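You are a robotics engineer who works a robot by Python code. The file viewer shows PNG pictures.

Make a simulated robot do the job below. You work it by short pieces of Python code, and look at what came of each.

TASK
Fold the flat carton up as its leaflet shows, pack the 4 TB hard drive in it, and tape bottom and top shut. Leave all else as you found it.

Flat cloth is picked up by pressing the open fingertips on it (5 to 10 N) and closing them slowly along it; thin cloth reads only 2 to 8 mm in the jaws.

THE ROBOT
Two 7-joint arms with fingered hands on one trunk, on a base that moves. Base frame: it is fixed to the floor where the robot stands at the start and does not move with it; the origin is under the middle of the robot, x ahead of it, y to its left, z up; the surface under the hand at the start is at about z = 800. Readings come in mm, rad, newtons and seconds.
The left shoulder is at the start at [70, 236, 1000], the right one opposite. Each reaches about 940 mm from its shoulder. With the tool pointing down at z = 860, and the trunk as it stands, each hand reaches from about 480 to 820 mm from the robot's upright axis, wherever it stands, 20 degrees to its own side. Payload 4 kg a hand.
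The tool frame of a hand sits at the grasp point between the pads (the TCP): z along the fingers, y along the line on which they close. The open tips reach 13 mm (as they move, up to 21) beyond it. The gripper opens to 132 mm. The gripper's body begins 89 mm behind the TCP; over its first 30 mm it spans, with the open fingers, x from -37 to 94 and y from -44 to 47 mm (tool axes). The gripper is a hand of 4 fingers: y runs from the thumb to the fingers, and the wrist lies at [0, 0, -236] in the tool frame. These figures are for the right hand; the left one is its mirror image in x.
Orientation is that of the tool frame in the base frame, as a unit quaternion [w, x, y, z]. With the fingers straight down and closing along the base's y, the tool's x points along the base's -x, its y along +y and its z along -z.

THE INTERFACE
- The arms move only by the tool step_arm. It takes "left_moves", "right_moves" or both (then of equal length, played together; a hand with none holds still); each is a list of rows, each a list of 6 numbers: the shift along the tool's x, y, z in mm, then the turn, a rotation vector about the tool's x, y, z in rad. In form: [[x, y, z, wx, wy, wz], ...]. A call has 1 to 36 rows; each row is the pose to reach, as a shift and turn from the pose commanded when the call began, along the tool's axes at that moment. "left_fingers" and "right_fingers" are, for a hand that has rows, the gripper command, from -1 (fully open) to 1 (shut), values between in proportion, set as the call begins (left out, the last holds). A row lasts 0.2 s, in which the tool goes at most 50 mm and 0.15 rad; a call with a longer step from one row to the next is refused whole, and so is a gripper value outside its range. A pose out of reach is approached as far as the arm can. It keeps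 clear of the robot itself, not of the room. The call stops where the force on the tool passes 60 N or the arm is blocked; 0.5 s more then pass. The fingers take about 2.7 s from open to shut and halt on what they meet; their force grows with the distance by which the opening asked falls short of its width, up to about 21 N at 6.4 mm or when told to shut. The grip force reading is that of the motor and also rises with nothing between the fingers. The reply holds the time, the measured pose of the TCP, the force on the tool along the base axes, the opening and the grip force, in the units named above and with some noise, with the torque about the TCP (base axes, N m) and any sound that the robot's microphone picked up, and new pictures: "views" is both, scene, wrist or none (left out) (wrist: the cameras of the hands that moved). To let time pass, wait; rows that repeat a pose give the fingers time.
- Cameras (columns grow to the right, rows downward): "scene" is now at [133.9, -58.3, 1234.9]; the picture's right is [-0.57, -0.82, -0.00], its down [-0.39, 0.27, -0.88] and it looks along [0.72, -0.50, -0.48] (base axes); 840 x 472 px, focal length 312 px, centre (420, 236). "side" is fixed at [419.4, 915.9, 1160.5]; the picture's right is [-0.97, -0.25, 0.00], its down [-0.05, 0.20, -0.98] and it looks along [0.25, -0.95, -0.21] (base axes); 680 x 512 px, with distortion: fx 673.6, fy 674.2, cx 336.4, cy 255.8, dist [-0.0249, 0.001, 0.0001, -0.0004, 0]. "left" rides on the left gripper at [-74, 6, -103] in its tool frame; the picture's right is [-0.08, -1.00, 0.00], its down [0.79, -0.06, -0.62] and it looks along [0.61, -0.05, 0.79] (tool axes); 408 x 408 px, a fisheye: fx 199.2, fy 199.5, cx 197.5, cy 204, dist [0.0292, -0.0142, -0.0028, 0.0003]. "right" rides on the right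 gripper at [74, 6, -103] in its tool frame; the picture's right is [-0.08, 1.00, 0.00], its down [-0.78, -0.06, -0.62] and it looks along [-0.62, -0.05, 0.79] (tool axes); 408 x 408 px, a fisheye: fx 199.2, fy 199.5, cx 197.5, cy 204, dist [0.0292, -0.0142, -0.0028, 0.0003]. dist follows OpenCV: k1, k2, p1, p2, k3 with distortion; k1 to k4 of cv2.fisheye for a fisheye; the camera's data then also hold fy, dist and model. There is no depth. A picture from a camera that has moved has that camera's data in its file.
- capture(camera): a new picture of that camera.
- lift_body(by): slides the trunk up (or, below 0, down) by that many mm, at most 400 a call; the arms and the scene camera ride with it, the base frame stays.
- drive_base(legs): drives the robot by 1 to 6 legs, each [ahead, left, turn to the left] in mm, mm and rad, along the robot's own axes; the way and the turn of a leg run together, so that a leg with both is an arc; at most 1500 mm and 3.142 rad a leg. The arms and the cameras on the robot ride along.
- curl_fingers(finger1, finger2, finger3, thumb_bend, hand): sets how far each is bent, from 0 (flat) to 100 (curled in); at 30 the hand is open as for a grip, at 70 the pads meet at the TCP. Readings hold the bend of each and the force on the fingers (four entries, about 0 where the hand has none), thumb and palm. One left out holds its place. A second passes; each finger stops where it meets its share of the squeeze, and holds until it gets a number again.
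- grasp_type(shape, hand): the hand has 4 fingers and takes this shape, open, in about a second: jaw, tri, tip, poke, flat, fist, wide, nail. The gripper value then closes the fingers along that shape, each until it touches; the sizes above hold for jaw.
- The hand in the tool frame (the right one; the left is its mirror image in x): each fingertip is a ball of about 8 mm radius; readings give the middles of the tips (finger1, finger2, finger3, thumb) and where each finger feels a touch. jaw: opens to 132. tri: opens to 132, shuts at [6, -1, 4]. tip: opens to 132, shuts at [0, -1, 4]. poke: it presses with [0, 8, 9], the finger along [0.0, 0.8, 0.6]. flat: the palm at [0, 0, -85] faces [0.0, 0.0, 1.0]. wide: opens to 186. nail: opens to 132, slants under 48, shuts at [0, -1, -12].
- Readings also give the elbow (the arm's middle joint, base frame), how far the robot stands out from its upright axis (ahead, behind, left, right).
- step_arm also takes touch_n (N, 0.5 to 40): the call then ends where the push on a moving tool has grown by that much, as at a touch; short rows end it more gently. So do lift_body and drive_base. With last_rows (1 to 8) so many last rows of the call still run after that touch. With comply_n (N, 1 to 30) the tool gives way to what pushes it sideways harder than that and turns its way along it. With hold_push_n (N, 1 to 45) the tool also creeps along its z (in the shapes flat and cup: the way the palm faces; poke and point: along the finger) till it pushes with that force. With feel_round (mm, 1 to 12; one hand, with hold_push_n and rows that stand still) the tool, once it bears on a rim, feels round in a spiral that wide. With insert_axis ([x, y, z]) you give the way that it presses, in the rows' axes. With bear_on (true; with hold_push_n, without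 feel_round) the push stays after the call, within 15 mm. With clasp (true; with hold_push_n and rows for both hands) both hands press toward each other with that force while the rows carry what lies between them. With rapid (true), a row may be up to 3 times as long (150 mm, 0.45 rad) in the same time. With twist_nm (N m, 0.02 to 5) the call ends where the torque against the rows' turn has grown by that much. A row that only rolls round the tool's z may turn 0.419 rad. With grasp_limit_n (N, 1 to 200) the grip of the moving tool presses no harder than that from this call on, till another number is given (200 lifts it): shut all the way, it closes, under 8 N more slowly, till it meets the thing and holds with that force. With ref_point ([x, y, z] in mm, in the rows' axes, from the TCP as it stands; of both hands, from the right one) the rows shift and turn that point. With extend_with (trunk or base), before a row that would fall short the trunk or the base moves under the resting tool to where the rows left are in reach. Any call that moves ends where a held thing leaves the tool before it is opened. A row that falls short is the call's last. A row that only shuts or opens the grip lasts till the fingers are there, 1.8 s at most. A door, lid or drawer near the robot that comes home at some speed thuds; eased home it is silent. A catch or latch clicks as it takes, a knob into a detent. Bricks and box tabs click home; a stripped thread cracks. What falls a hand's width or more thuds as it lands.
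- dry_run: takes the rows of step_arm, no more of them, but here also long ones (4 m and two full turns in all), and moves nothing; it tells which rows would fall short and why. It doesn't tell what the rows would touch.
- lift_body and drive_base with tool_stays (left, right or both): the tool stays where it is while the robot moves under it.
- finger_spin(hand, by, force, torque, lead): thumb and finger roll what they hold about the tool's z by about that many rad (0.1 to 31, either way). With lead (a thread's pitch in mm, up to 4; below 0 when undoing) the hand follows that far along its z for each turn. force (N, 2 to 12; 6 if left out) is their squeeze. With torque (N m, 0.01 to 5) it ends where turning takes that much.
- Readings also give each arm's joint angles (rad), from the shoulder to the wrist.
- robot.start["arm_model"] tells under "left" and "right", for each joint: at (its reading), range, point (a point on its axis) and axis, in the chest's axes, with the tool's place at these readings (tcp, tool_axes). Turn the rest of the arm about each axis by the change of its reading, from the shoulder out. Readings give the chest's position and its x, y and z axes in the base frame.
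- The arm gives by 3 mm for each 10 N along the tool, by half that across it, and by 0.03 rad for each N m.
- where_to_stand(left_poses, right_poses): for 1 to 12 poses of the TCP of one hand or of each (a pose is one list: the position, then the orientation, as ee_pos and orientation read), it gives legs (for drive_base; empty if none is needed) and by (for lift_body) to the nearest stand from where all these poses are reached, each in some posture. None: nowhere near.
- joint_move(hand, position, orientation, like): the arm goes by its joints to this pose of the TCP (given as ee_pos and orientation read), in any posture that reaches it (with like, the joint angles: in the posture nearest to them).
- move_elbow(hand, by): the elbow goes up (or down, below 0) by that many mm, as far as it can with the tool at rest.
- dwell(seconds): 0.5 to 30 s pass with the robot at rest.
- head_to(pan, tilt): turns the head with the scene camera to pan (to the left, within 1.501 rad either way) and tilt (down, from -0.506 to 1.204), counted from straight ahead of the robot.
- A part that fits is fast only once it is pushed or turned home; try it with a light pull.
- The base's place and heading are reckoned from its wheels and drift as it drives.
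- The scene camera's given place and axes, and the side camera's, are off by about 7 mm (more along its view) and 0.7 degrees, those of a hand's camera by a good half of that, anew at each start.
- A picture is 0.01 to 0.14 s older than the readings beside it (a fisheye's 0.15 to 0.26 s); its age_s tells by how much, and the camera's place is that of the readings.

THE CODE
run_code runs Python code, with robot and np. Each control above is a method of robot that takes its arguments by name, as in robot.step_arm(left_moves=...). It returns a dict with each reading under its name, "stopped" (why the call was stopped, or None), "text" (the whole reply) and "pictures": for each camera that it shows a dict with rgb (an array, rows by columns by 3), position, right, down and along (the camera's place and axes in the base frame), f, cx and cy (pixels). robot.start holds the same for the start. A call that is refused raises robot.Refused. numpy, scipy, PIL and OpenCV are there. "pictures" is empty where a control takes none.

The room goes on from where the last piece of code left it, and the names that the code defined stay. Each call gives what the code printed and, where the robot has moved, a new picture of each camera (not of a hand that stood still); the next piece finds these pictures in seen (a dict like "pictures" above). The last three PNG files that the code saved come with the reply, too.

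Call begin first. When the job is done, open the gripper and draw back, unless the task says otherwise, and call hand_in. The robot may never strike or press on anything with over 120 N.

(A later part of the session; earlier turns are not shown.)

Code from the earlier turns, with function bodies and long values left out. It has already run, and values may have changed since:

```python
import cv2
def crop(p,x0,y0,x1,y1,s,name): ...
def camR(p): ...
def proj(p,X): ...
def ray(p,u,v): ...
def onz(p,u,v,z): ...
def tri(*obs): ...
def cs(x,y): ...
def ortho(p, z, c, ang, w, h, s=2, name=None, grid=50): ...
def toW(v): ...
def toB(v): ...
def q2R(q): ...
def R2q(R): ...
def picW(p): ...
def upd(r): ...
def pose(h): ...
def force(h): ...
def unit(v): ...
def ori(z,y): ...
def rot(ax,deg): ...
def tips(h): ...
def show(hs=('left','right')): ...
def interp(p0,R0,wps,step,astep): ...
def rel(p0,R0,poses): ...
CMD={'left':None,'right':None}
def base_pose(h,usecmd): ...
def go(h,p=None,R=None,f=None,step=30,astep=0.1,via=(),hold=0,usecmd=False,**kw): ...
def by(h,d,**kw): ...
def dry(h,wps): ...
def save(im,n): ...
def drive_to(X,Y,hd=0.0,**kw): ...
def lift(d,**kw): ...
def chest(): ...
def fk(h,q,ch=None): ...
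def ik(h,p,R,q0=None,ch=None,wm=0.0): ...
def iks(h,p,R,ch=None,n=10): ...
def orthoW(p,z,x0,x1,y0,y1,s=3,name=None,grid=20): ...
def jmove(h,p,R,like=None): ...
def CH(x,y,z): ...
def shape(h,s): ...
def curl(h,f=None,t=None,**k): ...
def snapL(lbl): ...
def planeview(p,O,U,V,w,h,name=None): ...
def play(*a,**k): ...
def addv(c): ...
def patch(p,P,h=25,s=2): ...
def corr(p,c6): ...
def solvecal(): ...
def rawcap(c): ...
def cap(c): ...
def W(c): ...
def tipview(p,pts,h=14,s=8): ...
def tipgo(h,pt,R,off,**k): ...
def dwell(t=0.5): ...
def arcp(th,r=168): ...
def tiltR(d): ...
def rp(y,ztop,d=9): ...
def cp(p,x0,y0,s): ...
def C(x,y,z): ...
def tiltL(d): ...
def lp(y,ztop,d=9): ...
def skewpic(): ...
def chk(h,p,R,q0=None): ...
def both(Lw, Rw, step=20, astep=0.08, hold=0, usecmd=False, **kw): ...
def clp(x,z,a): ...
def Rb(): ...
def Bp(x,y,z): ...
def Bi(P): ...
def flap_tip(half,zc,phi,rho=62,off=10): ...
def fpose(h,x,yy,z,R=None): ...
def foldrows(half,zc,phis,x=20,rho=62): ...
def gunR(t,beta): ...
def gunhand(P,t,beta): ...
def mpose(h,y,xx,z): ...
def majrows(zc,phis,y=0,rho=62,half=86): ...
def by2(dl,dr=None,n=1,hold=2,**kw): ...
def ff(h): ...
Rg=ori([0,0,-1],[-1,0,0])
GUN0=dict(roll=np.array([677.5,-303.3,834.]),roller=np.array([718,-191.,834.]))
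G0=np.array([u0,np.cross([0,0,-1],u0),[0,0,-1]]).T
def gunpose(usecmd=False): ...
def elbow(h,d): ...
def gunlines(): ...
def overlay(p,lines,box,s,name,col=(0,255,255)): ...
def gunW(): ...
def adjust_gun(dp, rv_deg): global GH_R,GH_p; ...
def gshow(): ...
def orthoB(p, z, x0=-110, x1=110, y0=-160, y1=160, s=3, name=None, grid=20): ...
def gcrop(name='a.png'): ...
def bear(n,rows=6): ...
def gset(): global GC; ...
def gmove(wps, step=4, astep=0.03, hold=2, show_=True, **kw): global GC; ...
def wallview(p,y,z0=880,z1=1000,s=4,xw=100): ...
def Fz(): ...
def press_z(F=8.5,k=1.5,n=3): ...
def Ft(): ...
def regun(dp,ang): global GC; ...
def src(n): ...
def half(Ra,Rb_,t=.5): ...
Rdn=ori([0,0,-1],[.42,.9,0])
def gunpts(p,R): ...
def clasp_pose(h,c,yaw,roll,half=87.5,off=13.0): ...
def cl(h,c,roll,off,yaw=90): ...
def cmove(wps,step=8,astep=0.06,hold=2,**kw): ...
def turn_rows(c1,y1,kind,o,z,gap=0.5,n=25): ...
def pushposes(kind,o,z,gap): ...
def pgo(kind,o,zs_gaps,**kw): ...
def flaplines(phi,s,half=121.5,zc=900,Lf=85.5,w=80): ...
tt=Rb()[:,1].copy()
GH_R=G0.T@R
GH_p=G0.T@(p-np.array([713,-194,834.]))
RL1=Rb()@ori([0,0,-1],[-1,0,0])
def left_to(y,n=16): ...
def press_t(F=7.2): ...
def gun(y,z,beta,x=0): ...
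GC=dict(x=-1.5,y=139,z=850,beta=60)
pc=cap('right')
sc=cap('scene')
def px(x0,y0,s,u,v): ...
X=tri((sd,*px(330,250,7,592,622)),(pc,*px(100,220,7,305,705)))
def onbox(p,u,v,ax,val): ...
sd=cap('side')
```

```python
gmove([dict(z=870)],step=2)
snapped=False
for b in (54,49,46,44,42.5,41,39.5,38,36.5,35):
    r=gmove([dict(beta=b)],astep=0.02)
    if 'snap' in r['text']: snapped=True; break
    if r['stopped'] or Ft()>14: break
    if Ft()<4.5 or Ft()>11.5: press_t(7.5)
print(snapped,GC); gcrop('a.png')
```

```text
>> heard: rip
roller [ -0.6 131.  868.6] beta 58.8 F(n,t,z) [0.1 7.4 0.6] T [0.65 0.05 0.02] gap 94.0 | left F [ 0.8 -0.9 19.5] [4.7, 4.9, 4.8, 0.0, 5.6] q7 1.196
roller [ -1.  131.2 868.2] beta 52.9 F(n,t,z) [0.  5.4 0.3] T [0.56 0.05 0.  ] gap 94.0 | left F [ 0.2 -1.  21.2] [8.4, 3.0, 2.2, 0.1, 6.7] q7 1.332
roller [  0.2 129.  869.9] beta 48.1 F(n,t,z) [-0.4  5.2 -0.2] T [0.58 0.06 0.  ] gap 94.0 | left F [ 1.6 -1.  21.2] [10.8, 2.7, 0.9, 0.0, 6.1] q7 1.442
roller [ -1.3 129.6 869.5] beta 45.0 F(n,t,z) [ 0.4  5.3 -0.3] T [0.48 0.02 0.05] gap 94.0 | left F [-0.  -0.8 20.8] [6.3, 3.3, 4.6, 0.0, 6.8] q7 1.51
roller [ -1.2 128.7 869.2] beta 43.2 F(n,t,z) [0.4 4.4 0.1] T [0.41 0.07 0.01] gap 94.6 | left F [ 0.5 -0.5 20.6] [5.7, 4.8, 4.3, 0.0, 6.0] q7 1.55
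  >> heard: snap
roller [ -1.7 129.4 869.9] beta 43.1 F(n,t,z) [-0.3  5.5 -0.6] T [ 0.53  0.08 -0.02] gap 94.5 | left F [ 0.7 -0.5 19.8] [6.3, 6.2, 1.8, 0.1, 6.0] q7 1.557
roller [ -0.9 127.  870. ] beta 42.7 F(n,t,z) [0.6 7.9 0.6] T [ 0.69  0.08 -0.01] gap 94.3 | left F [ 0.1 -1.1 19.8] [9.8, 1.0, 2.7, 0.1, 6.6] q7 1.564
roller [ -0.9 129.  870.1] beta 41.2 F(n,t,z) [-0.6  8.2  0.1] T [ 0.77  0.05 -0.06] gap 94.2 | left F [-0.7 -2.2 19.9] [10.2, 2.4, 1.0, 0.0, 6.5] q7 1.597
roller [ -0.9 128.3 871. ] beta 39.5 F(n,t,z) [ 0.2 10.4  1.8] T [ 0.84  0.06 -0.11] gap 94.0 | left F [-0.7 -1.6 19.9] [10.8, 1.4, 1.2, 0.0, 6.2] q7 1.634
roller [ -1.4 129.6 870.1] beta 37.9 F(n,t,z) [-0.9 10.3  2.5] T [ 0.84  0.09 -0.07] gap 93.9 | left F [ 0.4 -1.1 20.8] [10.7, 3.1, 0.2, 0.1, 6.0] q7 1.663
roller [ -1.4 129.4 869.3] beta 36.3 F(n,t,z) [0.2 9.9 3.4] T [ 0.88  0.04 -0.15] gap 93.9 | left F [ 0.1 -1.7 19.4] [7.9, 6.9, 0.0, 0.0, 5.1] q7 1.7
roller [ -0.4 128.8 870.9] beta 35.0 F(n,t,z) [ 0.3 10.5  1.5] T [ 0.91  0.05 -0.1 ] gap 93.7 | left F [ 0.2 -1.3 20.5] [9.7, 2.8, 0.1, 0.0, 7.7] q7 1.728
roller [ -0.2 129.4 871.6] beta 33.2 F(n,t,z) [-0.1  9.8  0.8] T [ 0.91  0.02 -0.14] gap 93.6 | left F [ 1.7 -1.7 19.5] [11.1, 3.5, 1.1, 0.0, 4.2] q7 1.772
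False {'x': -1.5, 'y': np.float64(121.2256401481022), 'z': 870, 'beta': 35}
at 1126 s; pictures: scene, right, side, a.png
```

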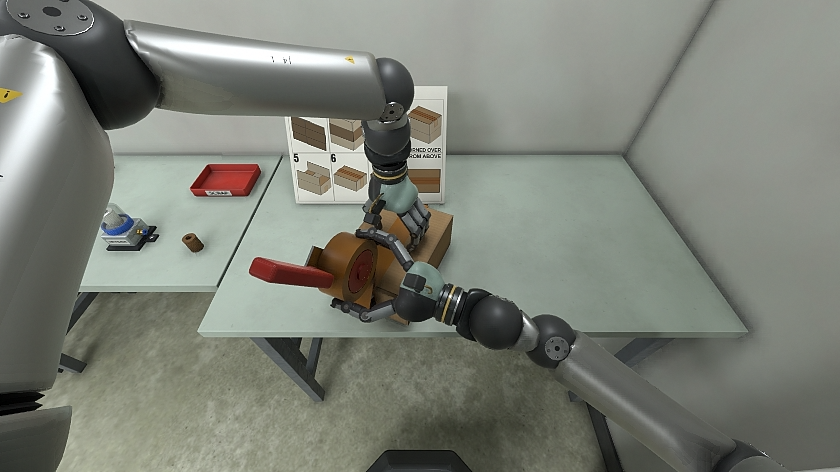

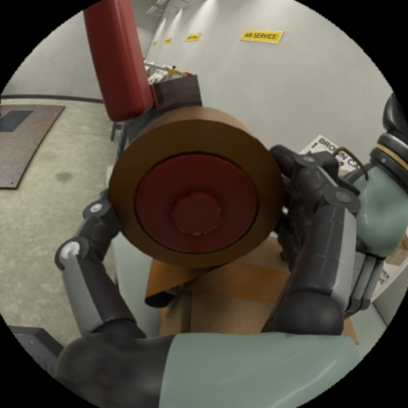

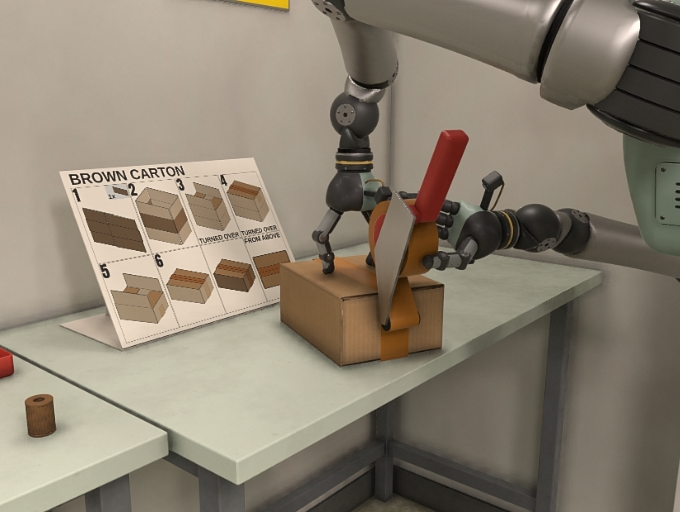

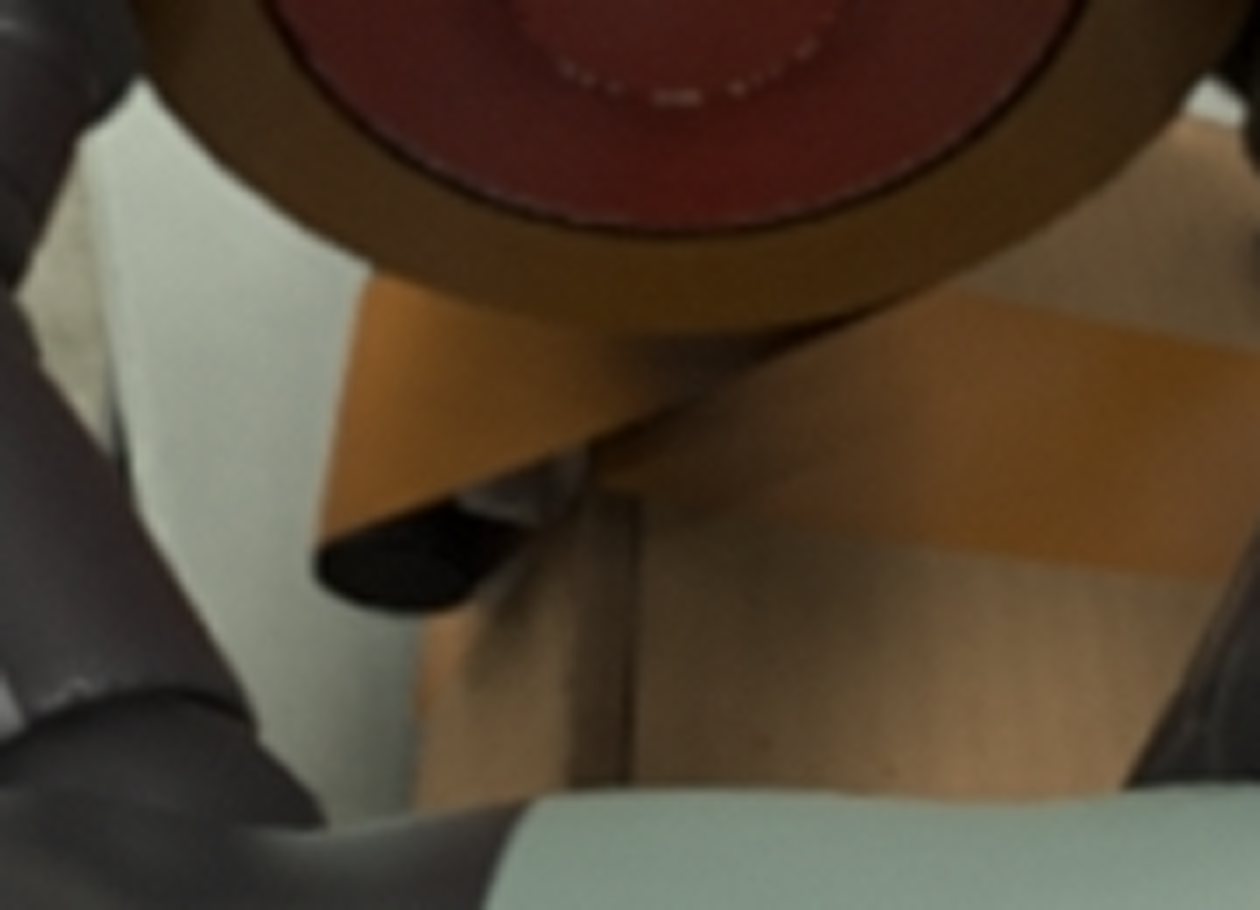

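```python
for y in (140,160):
    r=gmove([dict(y=y)],step=3)
gcrop('a.png')
gmove([dict(y=185,z=900,beta=42),dict(y=195,z=950)],step=8)
sd=cap('side'); crop(sd,270,230,470,380,5.5,'b.png')
```

```text
roller [ -0.1 140.8 869.4] beta 35.0 F(n,t,z) [-0.  -0.4 -1.3] T [-0.07  0.05  0.02] gap 94.3 | left F [ 1.2  1.7 21.5] [5.4, 5.7, 4.6, 0.1, 5.2] q7 1.707
roller [ -2.5 160.5 870.7] beta 35.0 F(n,t,z) [-0.4  0.  -0.6] T [-0.08  0.06 -0.04] gap 93.6 | left F [ 0.1 -0.7 20.2] [9.2, 1.9, 2.1, 0.1, 6.8] q7 1.662
roller [ -0.3 193.4 949.8] beta 42.3 F(n,t,z) [ 0.2  1.  -1.2] T [-0.05  0.03  0.01] gap 93.6 | left F [ 0.1 -0.5 20.8] [8.1, 2.8, 2.2, 0.1, 7.3] q7 1.58
at 1133 s; pictures: scene, right, side, a.png, b.png
```

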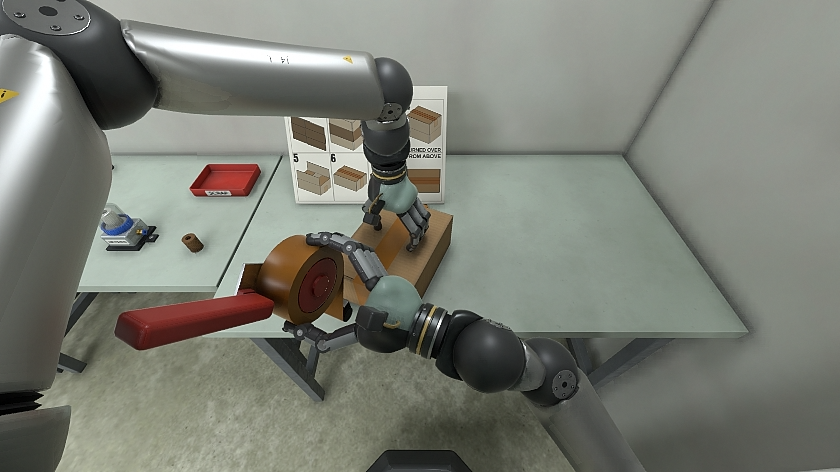

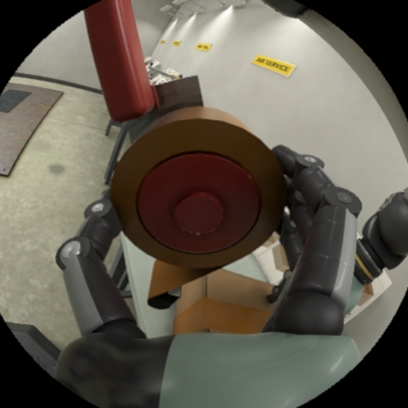

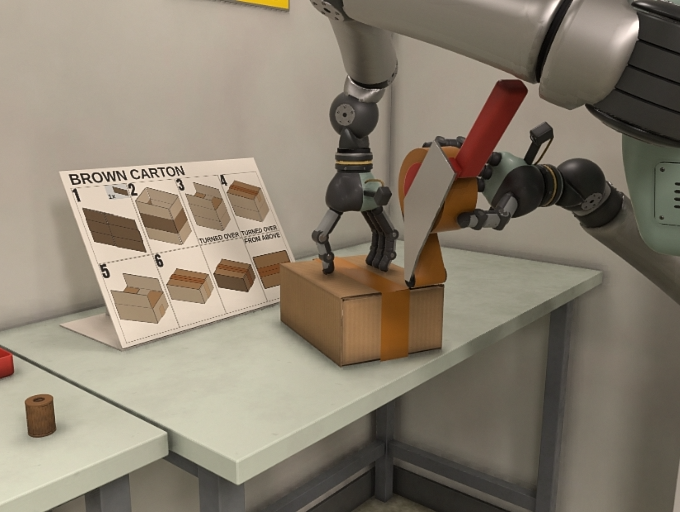

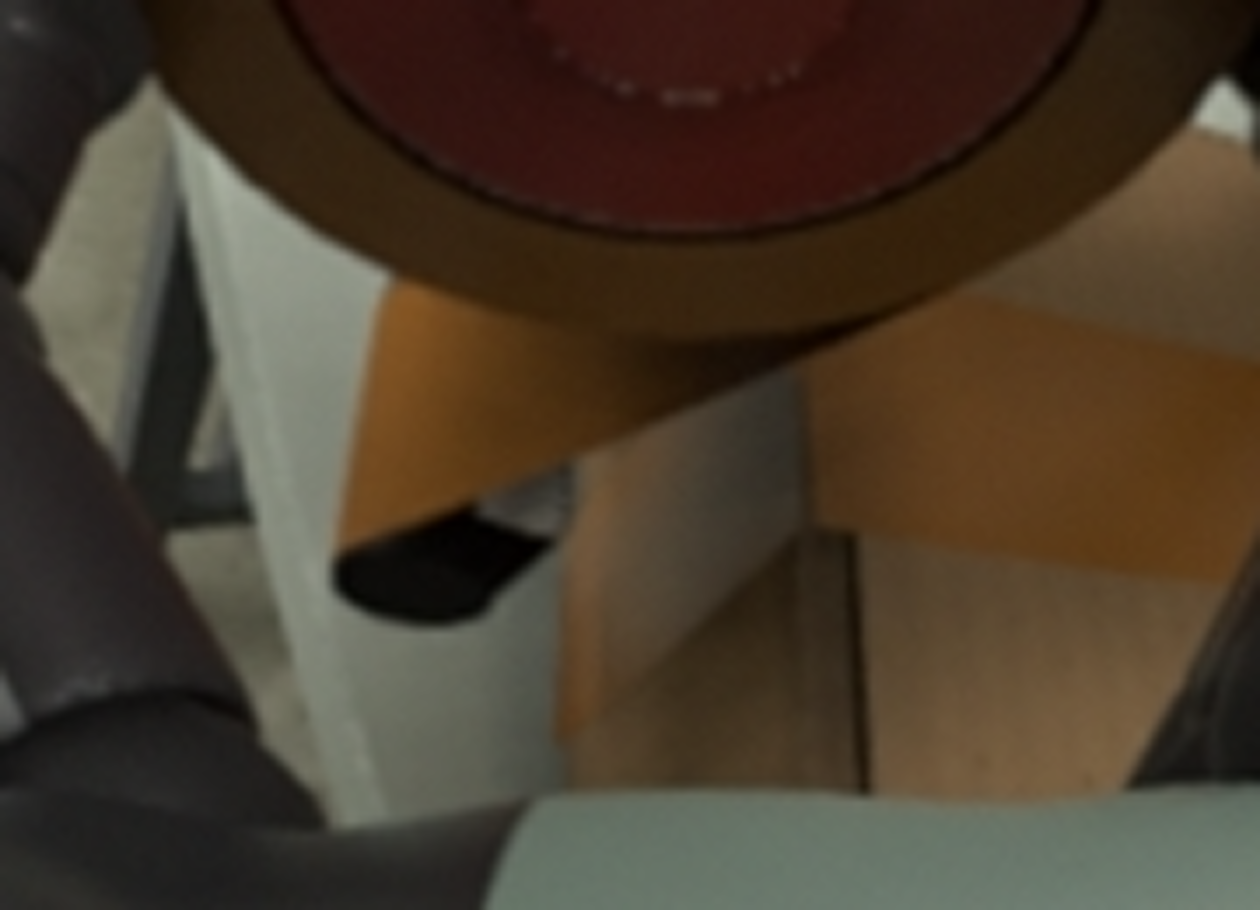

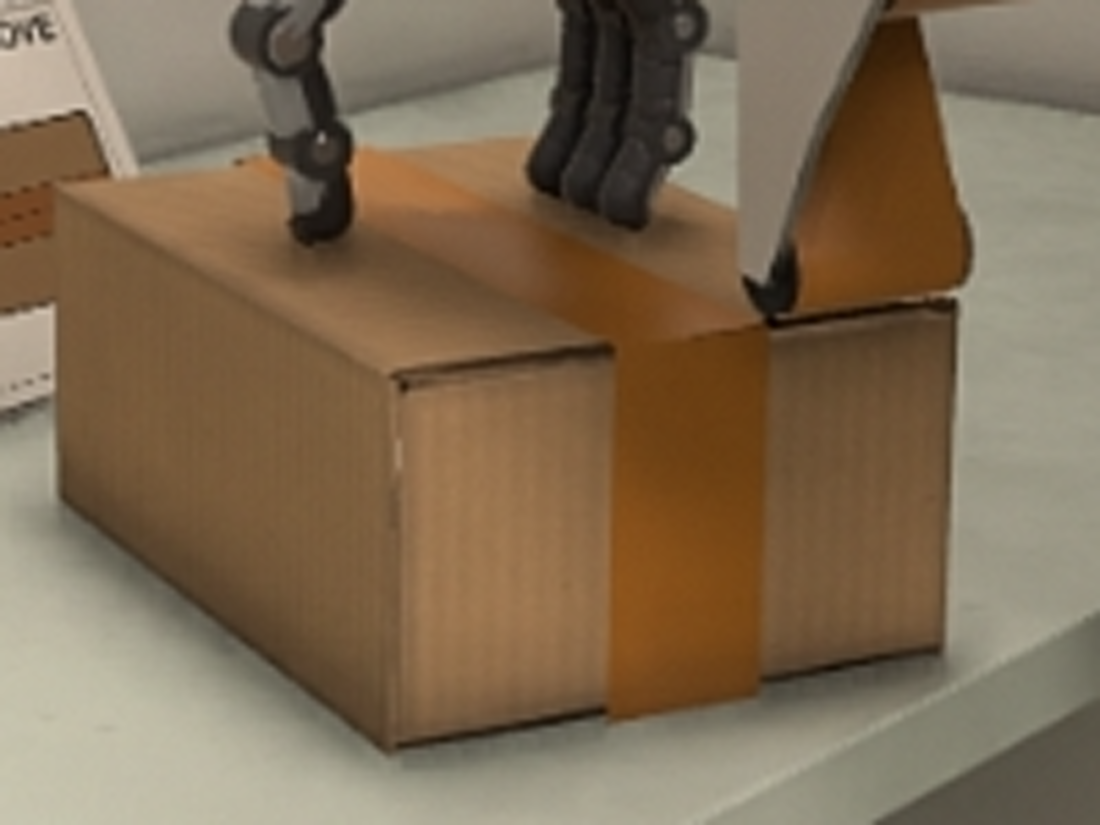

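```python
for i in range(3):
    r=go('left',Bp(0,-14,945),RL1,step=5,quiet=True)
    if not r['stopped']: break
r=go('left',[630,450,1060],RL1,via=[(Bp(20,-30,1000),RL1),(Bp(150,-20,1040),RL1)],step=25)
adjust_gun([1.8,-3.6,1.0],[0,0,2.0])
pc=cap('right'); overlay(pc,gunW(),(60,0,340,340),3,'a.png')
R80=gunR(tt,80)@GH_R
Pr=np.array(GUN0['roller'],float); pH=Pr+G0@GH_p; RH=G0@GH_R; print(pH)
wps=[gun(150,1000,55),(np.array([620,190,1100.]),R80),(np.array([640,80,1095.]),half(R80,Rdn)),(np.array([620,-60,1070.]),Rdn),(np.array([640,-220,1000.]),RH),(np.array([670,-295,940.]),RH)]
p0,R0=pose('right')
for w in wps:
    X=np.vstack([gunpts(p,R) for p,R in interp(p0,R0,[w],30,0.15)]); print('gun X',X[:,0].min().round(),X[:,0].max().round(),'Y',X[:,1].min().round(),X[:,1].max().round(),'zmin',X[:,2].min().round()); p0,R0=w
dry('right',wps); show(('right',))
```

```text
L p [ 627.   449.6 1059.4] z [ 0. -0. -1.] y [-0.41 -0.91  0.  ] F [-0.3 -0.  -0.5] gap 70.8 ff [0.1, 0.0, 0.0, 0.1, 0.0, 0.0] elb [ 354.  568. 1389.] q [ 2.43  0.71 -2.34  1.68 -1.37  0.59  0.35]
[ 678.93 -303.17  843.27]
gun X 295.0 528.0 Y 213.0 347.0 zmin 962.0
gun X 317.0 729.0 Y 132.0 338.0 zmin 992.0
gun X 447.0 737.0 Y -18.0 271.0 zmin 1009.0
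gun X 433.0 732.0 Y -160.0 135.0 zmin 1018.0
gun X 432.0 759.0 Y -401.0 -17.0 zmin 965.0
gun X 593.0 735.0 Y -476.0 -115.0 zmin 905.0
right hand would fall short: row 1 (row 1: joint 4 at its end (1 is at the shoulder); short by 43.0 mm and 0.244 rad; another posture of the arm reaches the last pose; with extend_with the robot looks for a place from which the rows are in reach)
right fingertips at the last pose, as now bent (base frame): [[424.0, -553.0, 935.0], [426.0, -529.0, 934.0], [438.0, -509.0, 933.0], [536.0, -572.0, 935.0]]
R p [ 439.5  264.3 1065.5] z [0.38 0.92 0.03] y [ 0.76 -0.33  0.56] F [-0.4  0.4 -3.8] gap 93.7 ff [5.9, 6.0, 7.6, 0.0, 20.8, 0.0] elb [ 183. -187.  851.] q [-0.01  0.26 -0.6   2.52 -0.63 -0.52  1.58]
at 1139 s; pictures: scene, left, side, a.png
```

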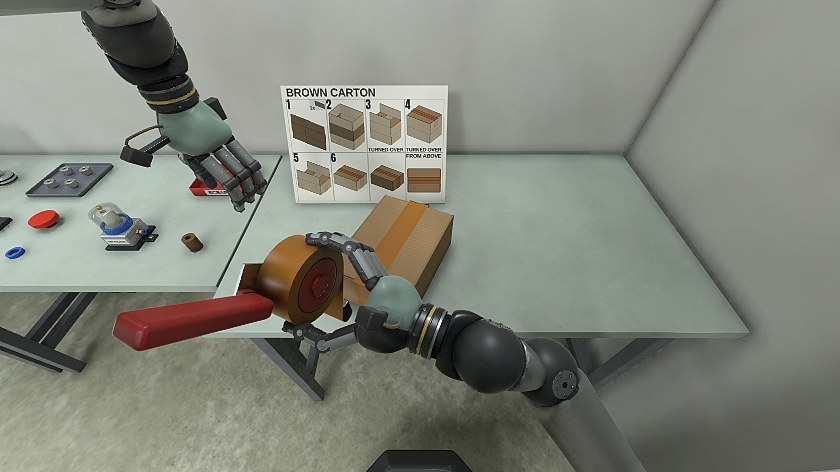

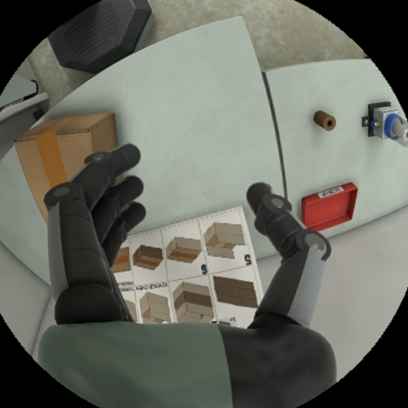

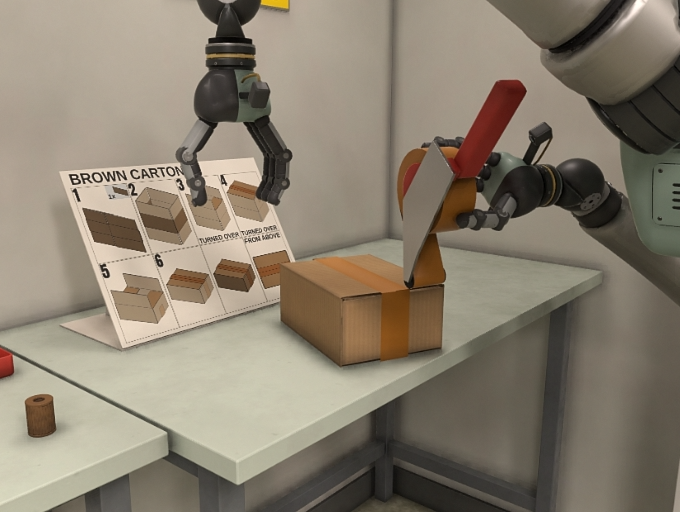

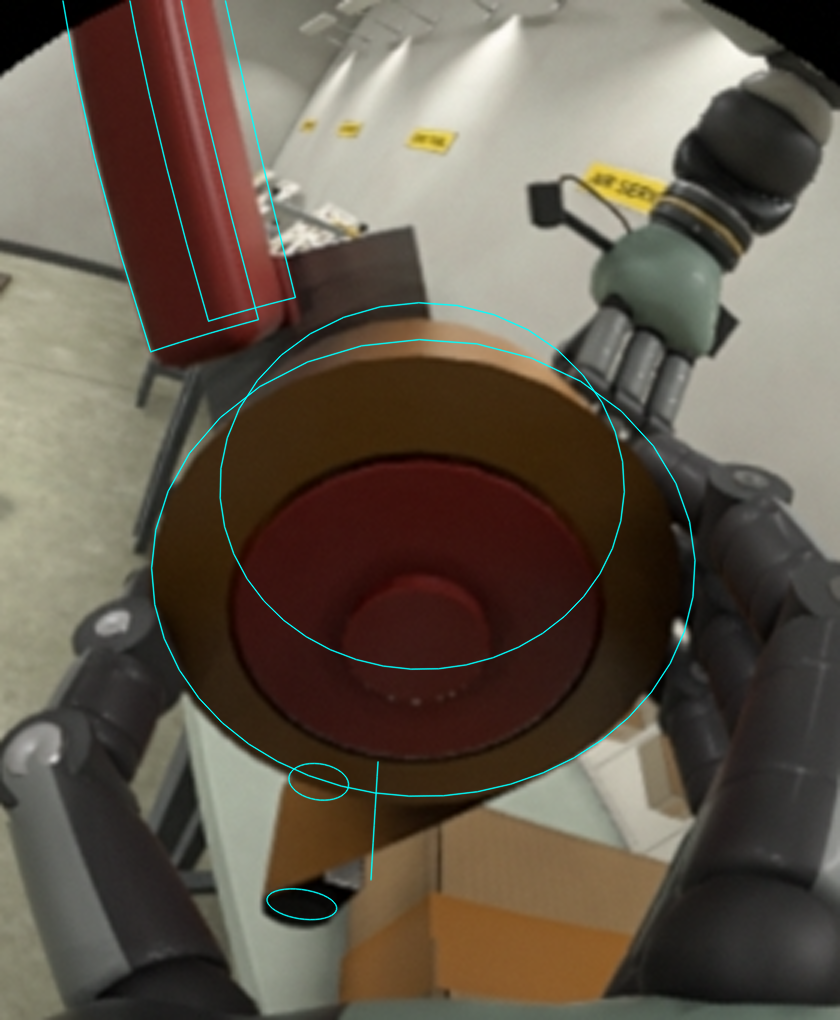

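```python
adjust_gun([-2.0,0,0],[0,-1.0,0]); R80=gunR(tt,80)@GH_R
Pr=np.array(GUN0['roller'],float); pH=Pr+G0@GH_p; RH=G0@GH_R
wps=[gun(150,955,42),gun(60,985,48),(np.array([640,175,1100.]),R80),(np.array([640,80,1095.]),half(R80,Rdn)),(np.array([620,-60,1070.]),Rdn),(np.array([640,-220,1000.]),RH),(np.array([672,-298,940.]),RH)]
p0,R0=pose('right')
for w in wps:
    X=np.vstack([gunpts(p,R) for p,R in interp(p0,R0,[w],30,0.15)]); print('gun X',X[:,0].min().round(),X[:,0].max().round(),'Y',X[:,1].min().round(),X[:,1].max().round(),'zmin',X[:,2].min().round()); p0,R0=w
p0,R0=pose('right'); txt=robot.dry_run(right_moves=rel(p0,R0,interp(p0,R0,wps,1e4,1.0)))['text']; print(txt[:300])
if txt.startswith('every row'):
    for w in wps:
        r=go('right',w[0],w[1],step=22,astep=0.08,quiet=True); show(('right',))
        if r['stopped']: break
```

```text
gun X 322.0 541.0 Y 209.0 339.0 zmin 940.0
gun X 358.0 612.0 Y 176.0 318.0 zmin 953.0
gun X 411.0 752.0 Y 118.0 296.0 zmin 981.0
gun X 460.0 749.0 Y -18.0 260.0 zmin 1009.0
gun X 435.0 734.0 Y -161.0 136.0 zmin 1017.0
gun X 434.0 761.0 Y -399.0 -17.0 zmin 963.0
gun X 593.0 737.0 Y -477.0 -114.0 zmin 903.0
every row is in reach
right fingertips at the last pose, as now bent (base frame): [[424.0, -557.0, 935.0], [427.0, -533.0, 934.0], [439.0, -513.0, 933.0], [537.0, -576.0, 935.0]]
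R p [ 474.6  241.8 1071. ] z [0.37 0.93 0.04] y [ 0.74 -0.32  0.59] F [-0.1  0.7 -5. ] gap 93.7 ff [5.7, 5.9, 7.6, 0.0, 20.9, 0.0] elb [ 221. -212.  864.] q [ 0.1   0.34 -0.51  2.47 -0.69 -0.4   1.71]
R p [ 548.   210.5 1099.8] z [0.36 0.93 0.04] y [ 0.68 -0.29  0.67] F [-0.  -0.4 -4.9] gap 93.7 ff [5.8, 5.8, 7.6, 0.0, 21.0, 0.1] elb [ 291. -236.  897.] q [ 0.32  0.41 -0.4   2.34 -0.78 -0.26  1.81]
R p [ 640.4  173.7 1099.6] z [0.37 0.93 0.01] y [ 0.25 -0.11  0.96] F [ 1.  -0.4 -4.5] gap 93.7 ff [5.6, 5.5, 7.4, 0.1, 21.6, 0.0] elb [ 339. -259.  936.] q [ 0.52  0.48 -0.4   2.08 -0.79 -0.08  1.28]
R p [ 639.7   81.8 1096.5] z [ 0.22  0.68 -0.7 ] y [0.41 0.59 0.69] F [-0.4 -0.3 -5.1] gap 94.2 ff [6.0, 5.7, 7.5, 0.1, 20.8, 0.0] elb [ 432. -326. 1160.] q [ 1.38  0.74 -0.86  1.92 -1.37  0.14  1.71]
R p [ 618.5  -61.2 1068.5] z [ 0.    0.01 -1.  ] y [0.42 0.91 0.01] F [ 1.8 -0.7 -4.1] gap 94.3 ff [6.4, 7.4, 8.1, 0.0, 20.4, 0.0] elb [ 410. -270. 1377.] q [ 2.25  0.56 -1.97  1.73 -1.47  0.55  1.51]
R p [ 640.3 -219.1 1001.3] z [ 0.   -0.05 -1.  ] y [-1.   -0.06  0.  ] F [-0.2 -0.4 -4.2] gap 95.4 ff [6.2, 6.8, 8.0, 0.0, 19.6, 0.0] elb [ 372. -320. 1375.] q [ 2.36  0.7  -2.43  1.69 -1.25  0.49 -0.82]
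R p [ 673.7 -297.8  939.8] z [ 0.01 -0.05 -1.  ] y [-1.   -0.06 -0.  ] F [ 0.7  1.  -4.3] gap 95.4 ff [6.0, 6.8, 8.0, 0.1, 19.5, 0.0] elb [ 388. -341. 1318.] q [ 2.17  0.78 -2.41  1.45 -1.25  0.4  -1.07]
at 1158 s; pictures: scene, right, side
```

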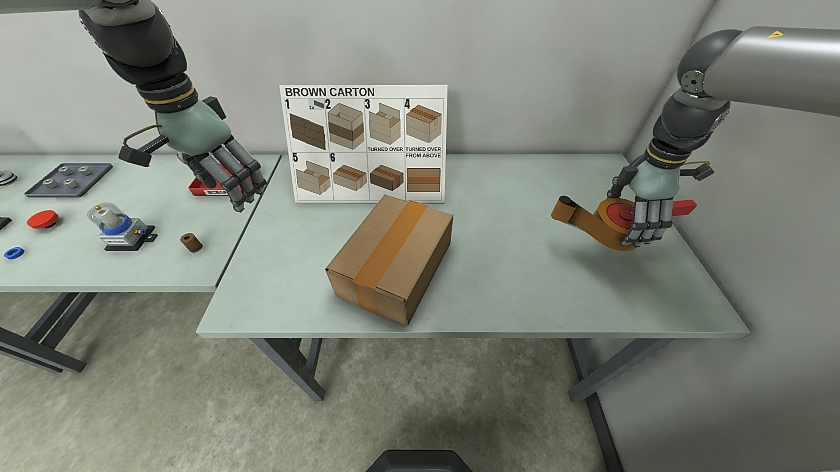

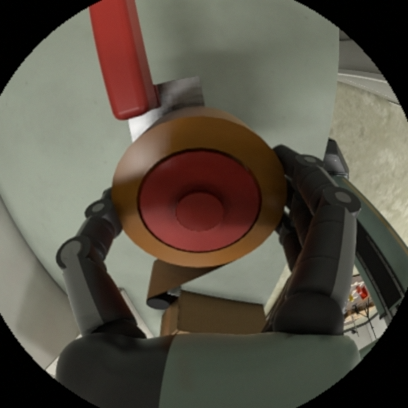

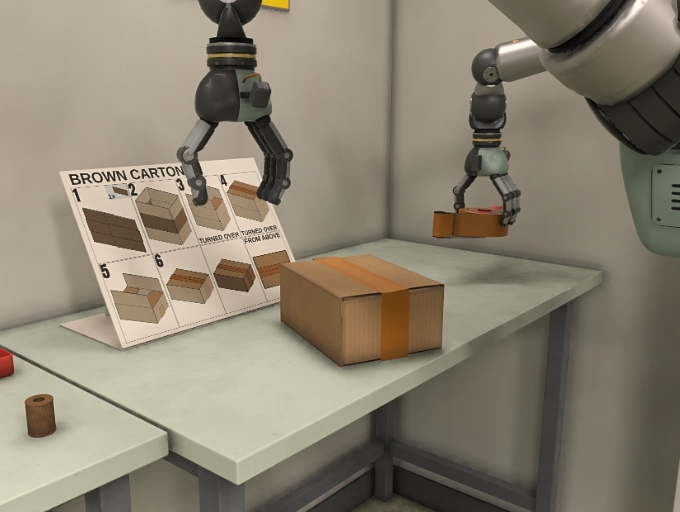

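```python
r=go('right',pH+[0,0,16],RH,step=12,hold=2,quiet=True)
r=go('right',pH+[0,0,-10],RH,step=2,touch_n=3)
dwell(0.5); p,R=pose('right'); CMD['right']=(p,R)
for i in range(4):
    if force('right')[2]>-0.8: break
    r=by('right',[0,0,-1.2],usecmd=True,hold=3)
p,R=CMD['right']; go('right',p,R,f=-1,hold=8,usecmd=True)
go('right',p+[0,0,70],R,step=12,quiet=True)
go('right',[680,-250,980],Rg,step=25)
pc=cap('right'); orthoW(pc,858,580,780,-480,-160,s=3,name='a.png')
```

```text
R p [ 679.7 -305.7  844.2] z [ 0.01 -0.05 -1.  ] y [-1.   -0.07 -0.01] F [ 0.7 -0.1 -2.4] gap 95.4 ff [6.0, 6.8, 7.7, 0.0, 19.5, 0.0] elb [ 409. -347. 1250.] q [ 1.87  0.83 -2.23  1.36 -1.2   0.23 -1.13]
STOPPED: stopped in row 11 (right hand): the force on the tool changed by as much as was asked; the commanded pose now lies on the row's line, as far along as the tool got
R p [ 679.6 -305.6  844.1] z [ 0.01 -0.05 -1.  ] y [-1.   -0.07 -0.01] F [-0.4 -1.1 -0.3] gap 95.4 ff [6.3, 6.8, 7.5, 0.1, 19.4, 0.0] elb [ 409. -350. 1249.] q [ 1.87  0.83 -2.23  1.36 -1.2   0.23 -1.13]
R p [ 679.8 -305.3  843. ] z [ 0.01 -0.05 -1.  ] y [-1.   -0.07 -0.01] F [ 0.2  0.3 -0.4] gap 131.8 ff [0.1, 0.1, 0.1, 0.0, 0.1, 0.0] elb [ 410. -350. 1250.] q [ 1.86  0.83 -2.23  1.36 -1.2   0.23 -1.12]
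R p [ 679.7 -249.3  978.4] z [ 0. -0. -1.] y [-1. -0. -0.] F [-0.3 -0.4 -0.2] gap 131.8 ff [0.1, 0.0, 0.0, 0.0, 0.0, 0.0] elb [ 399. -330. 1325.] q [ 2.13  0.76 -2.23  1.43 -1.38  0.43 -0.99]
at 1171 s; pictures: scene, right, side, a.png
```

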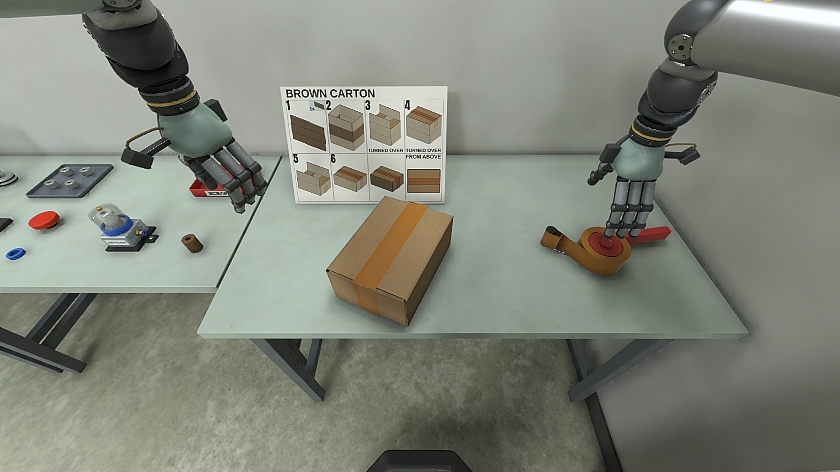

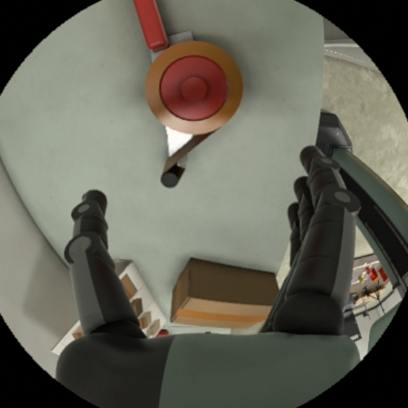

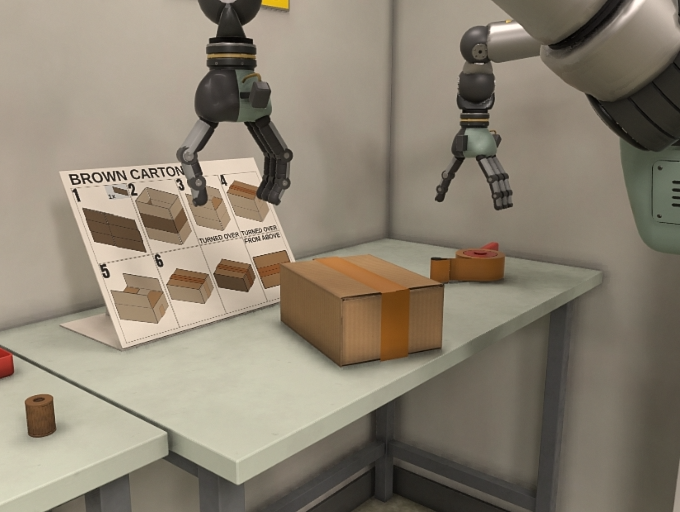

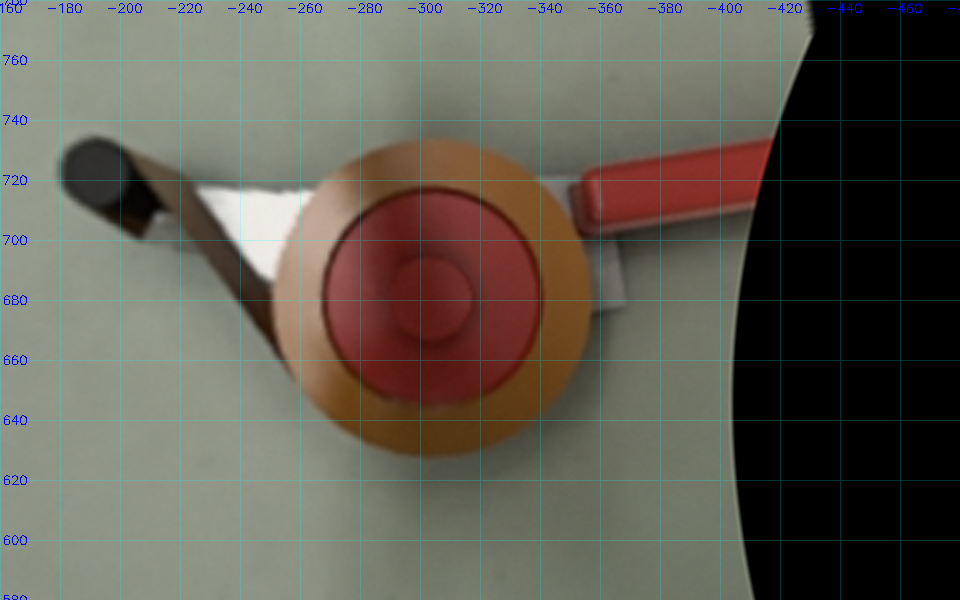

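```python
Rv_=rot([0,0,1],12)@Rg
dry('right',[(np.array([785,-30,935.]),Rv_)])
r=go('right',[785,-30,935],Rv_,step=20,hold=2)
pc=cap('right')
im=planeview(pc,Bp(-100,-123.5,925),Rb()@[200,0,0],np.array([0,0,-140.]),1000,700,name='a.png')
s=cap('scene'); orthoB(s,905,name='b.png')
```

```text
every row is in reach
right fingertips at the last pose, as now bent (base frame): [[623.0, -365.0, 930.0], [628.0, -343.0, 930.0], [634.0, -321.0, 930.0], [774.0, -377.0, 932.0]]
R p [787.1 -32.4 935. ] z [-0. -0. -1.] y [-0.98 -0.2   0.  ] F [ 0.4  0.7 -0.2] gap 131.8 ff [0.1, 0.0, 0.0, 0.0, 0.0, 0.0] elb [ 499. -115. 1279.] q [ 1.86  0.09 -2.23  0.8  -1.31  0.64 -1.07]
at 1175 s; pictures: scene, right, side, a.png, b.png
```

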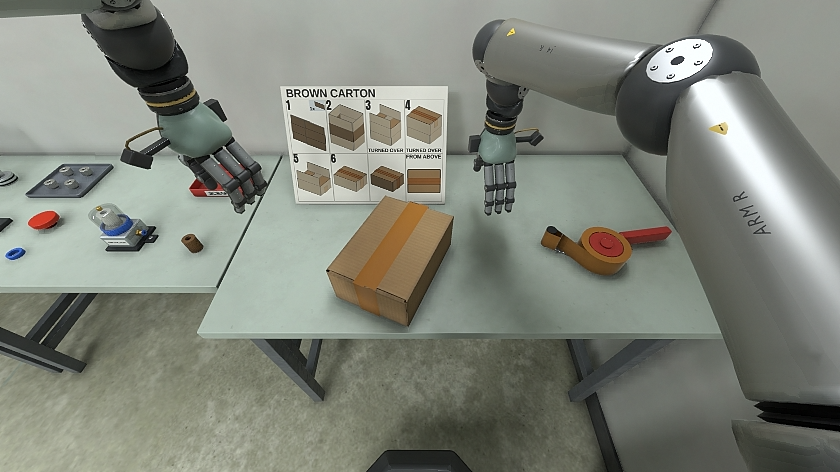

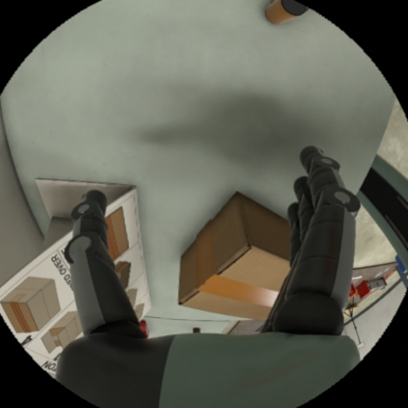

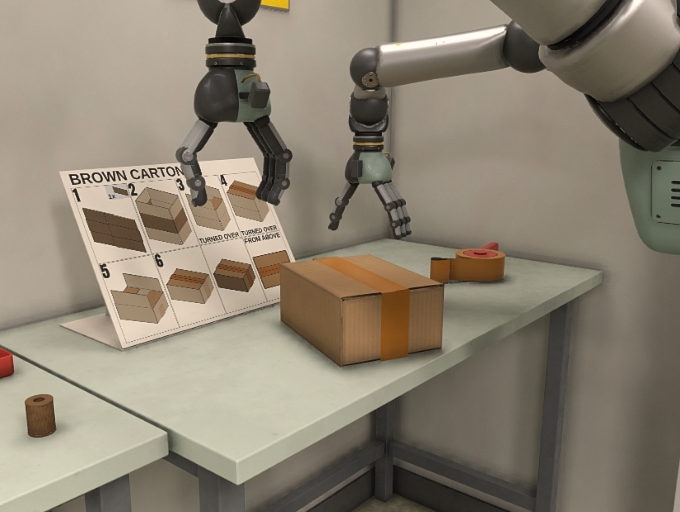

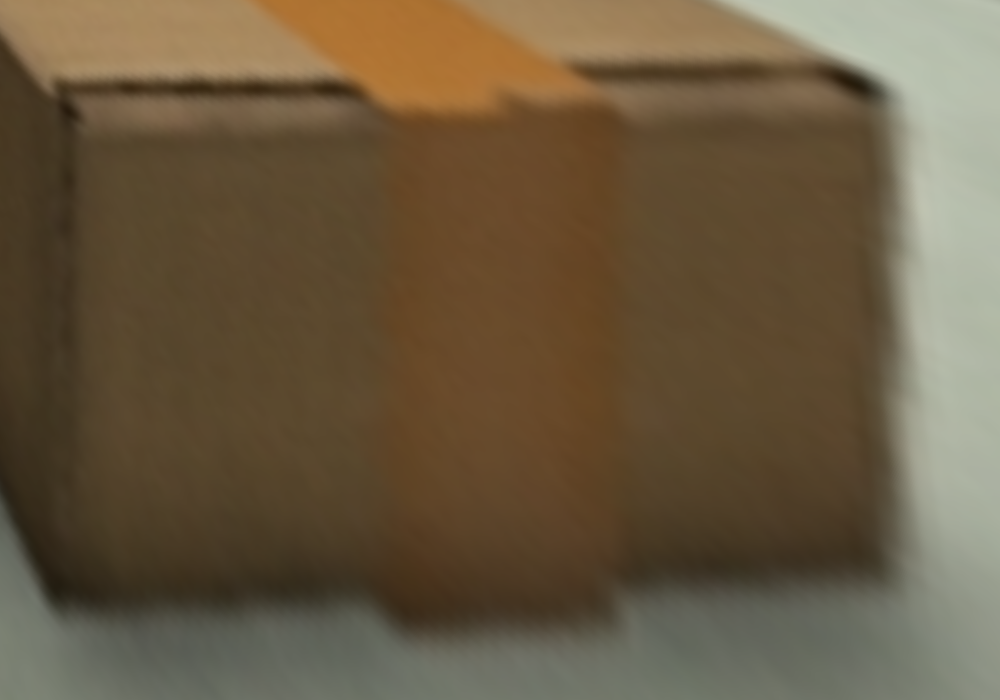

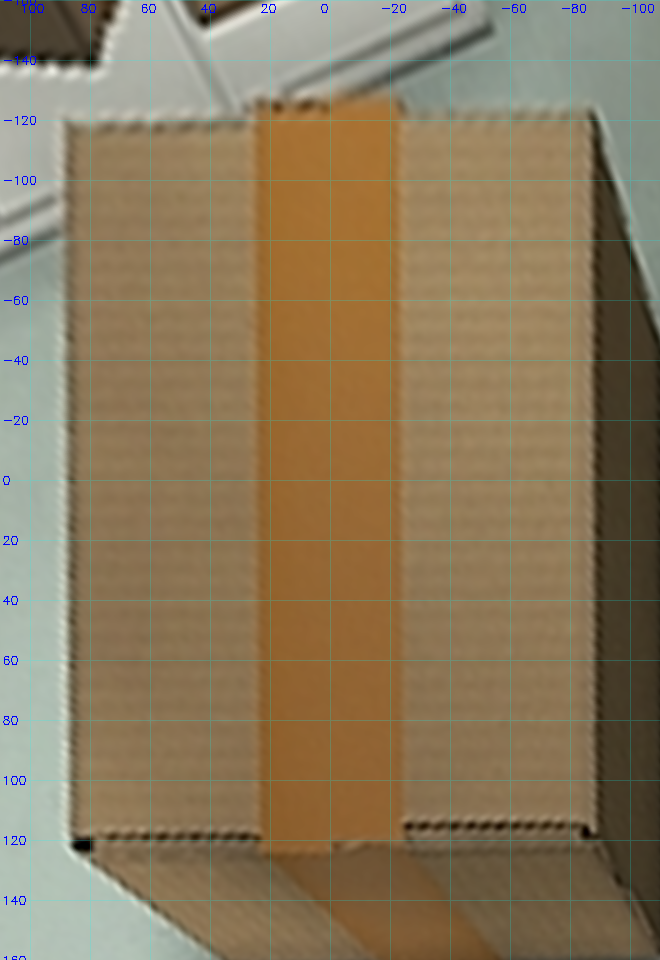

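```python
r=both([(np.array([560,430,1090.]),RL1)],[(np.array([600,-150,1070.]),Rg)],step=25,fl=-1,fr=-1)
dwell(20)
sd=cap('side'); s0=robot.start['pictures']['side']['rgb']
save(np.vstack([cv2.resize(s0[130:500,0:620],None,fx=1.6,fy=1.6),cv2.resize(sd['rgb'][130:500,0:620],None,fx=1.6,fy=1.6)]),'a.png')
crop(sd,260,230,470,380,5,'b.png')
```

```text
L p [ 560.3  430.4 1089.1] z [ 0. -0. -1.] y [-0.41 -0.91  0.  ] F [ 0.1 -0.9 -0.2] gap 131.9 ff [0.0, 0.1, 0.1, 0.1, 0.0, 0.1] elb [ 308.  590. 1409.] q [ 2.62  0.78 -2.35  1.94 -1.38  0.65  0.51]
R p [ 599.2 -148.8 1071.6] z [ 0.  0. -1.] y [-1. -0. -0.] F [-0.3  0.7 -0.7] gap 131.8 ff [0.1, 0.1, 0.2, 0.0, 0.1, 0.1] elb [ 349. -315. 1406.] q [ 2.48  0.69 -2.28  1.84 -1.34  0.61 -0.61]
at 1198 s; pictures: scene, right, left, side, a.png, b.png
```

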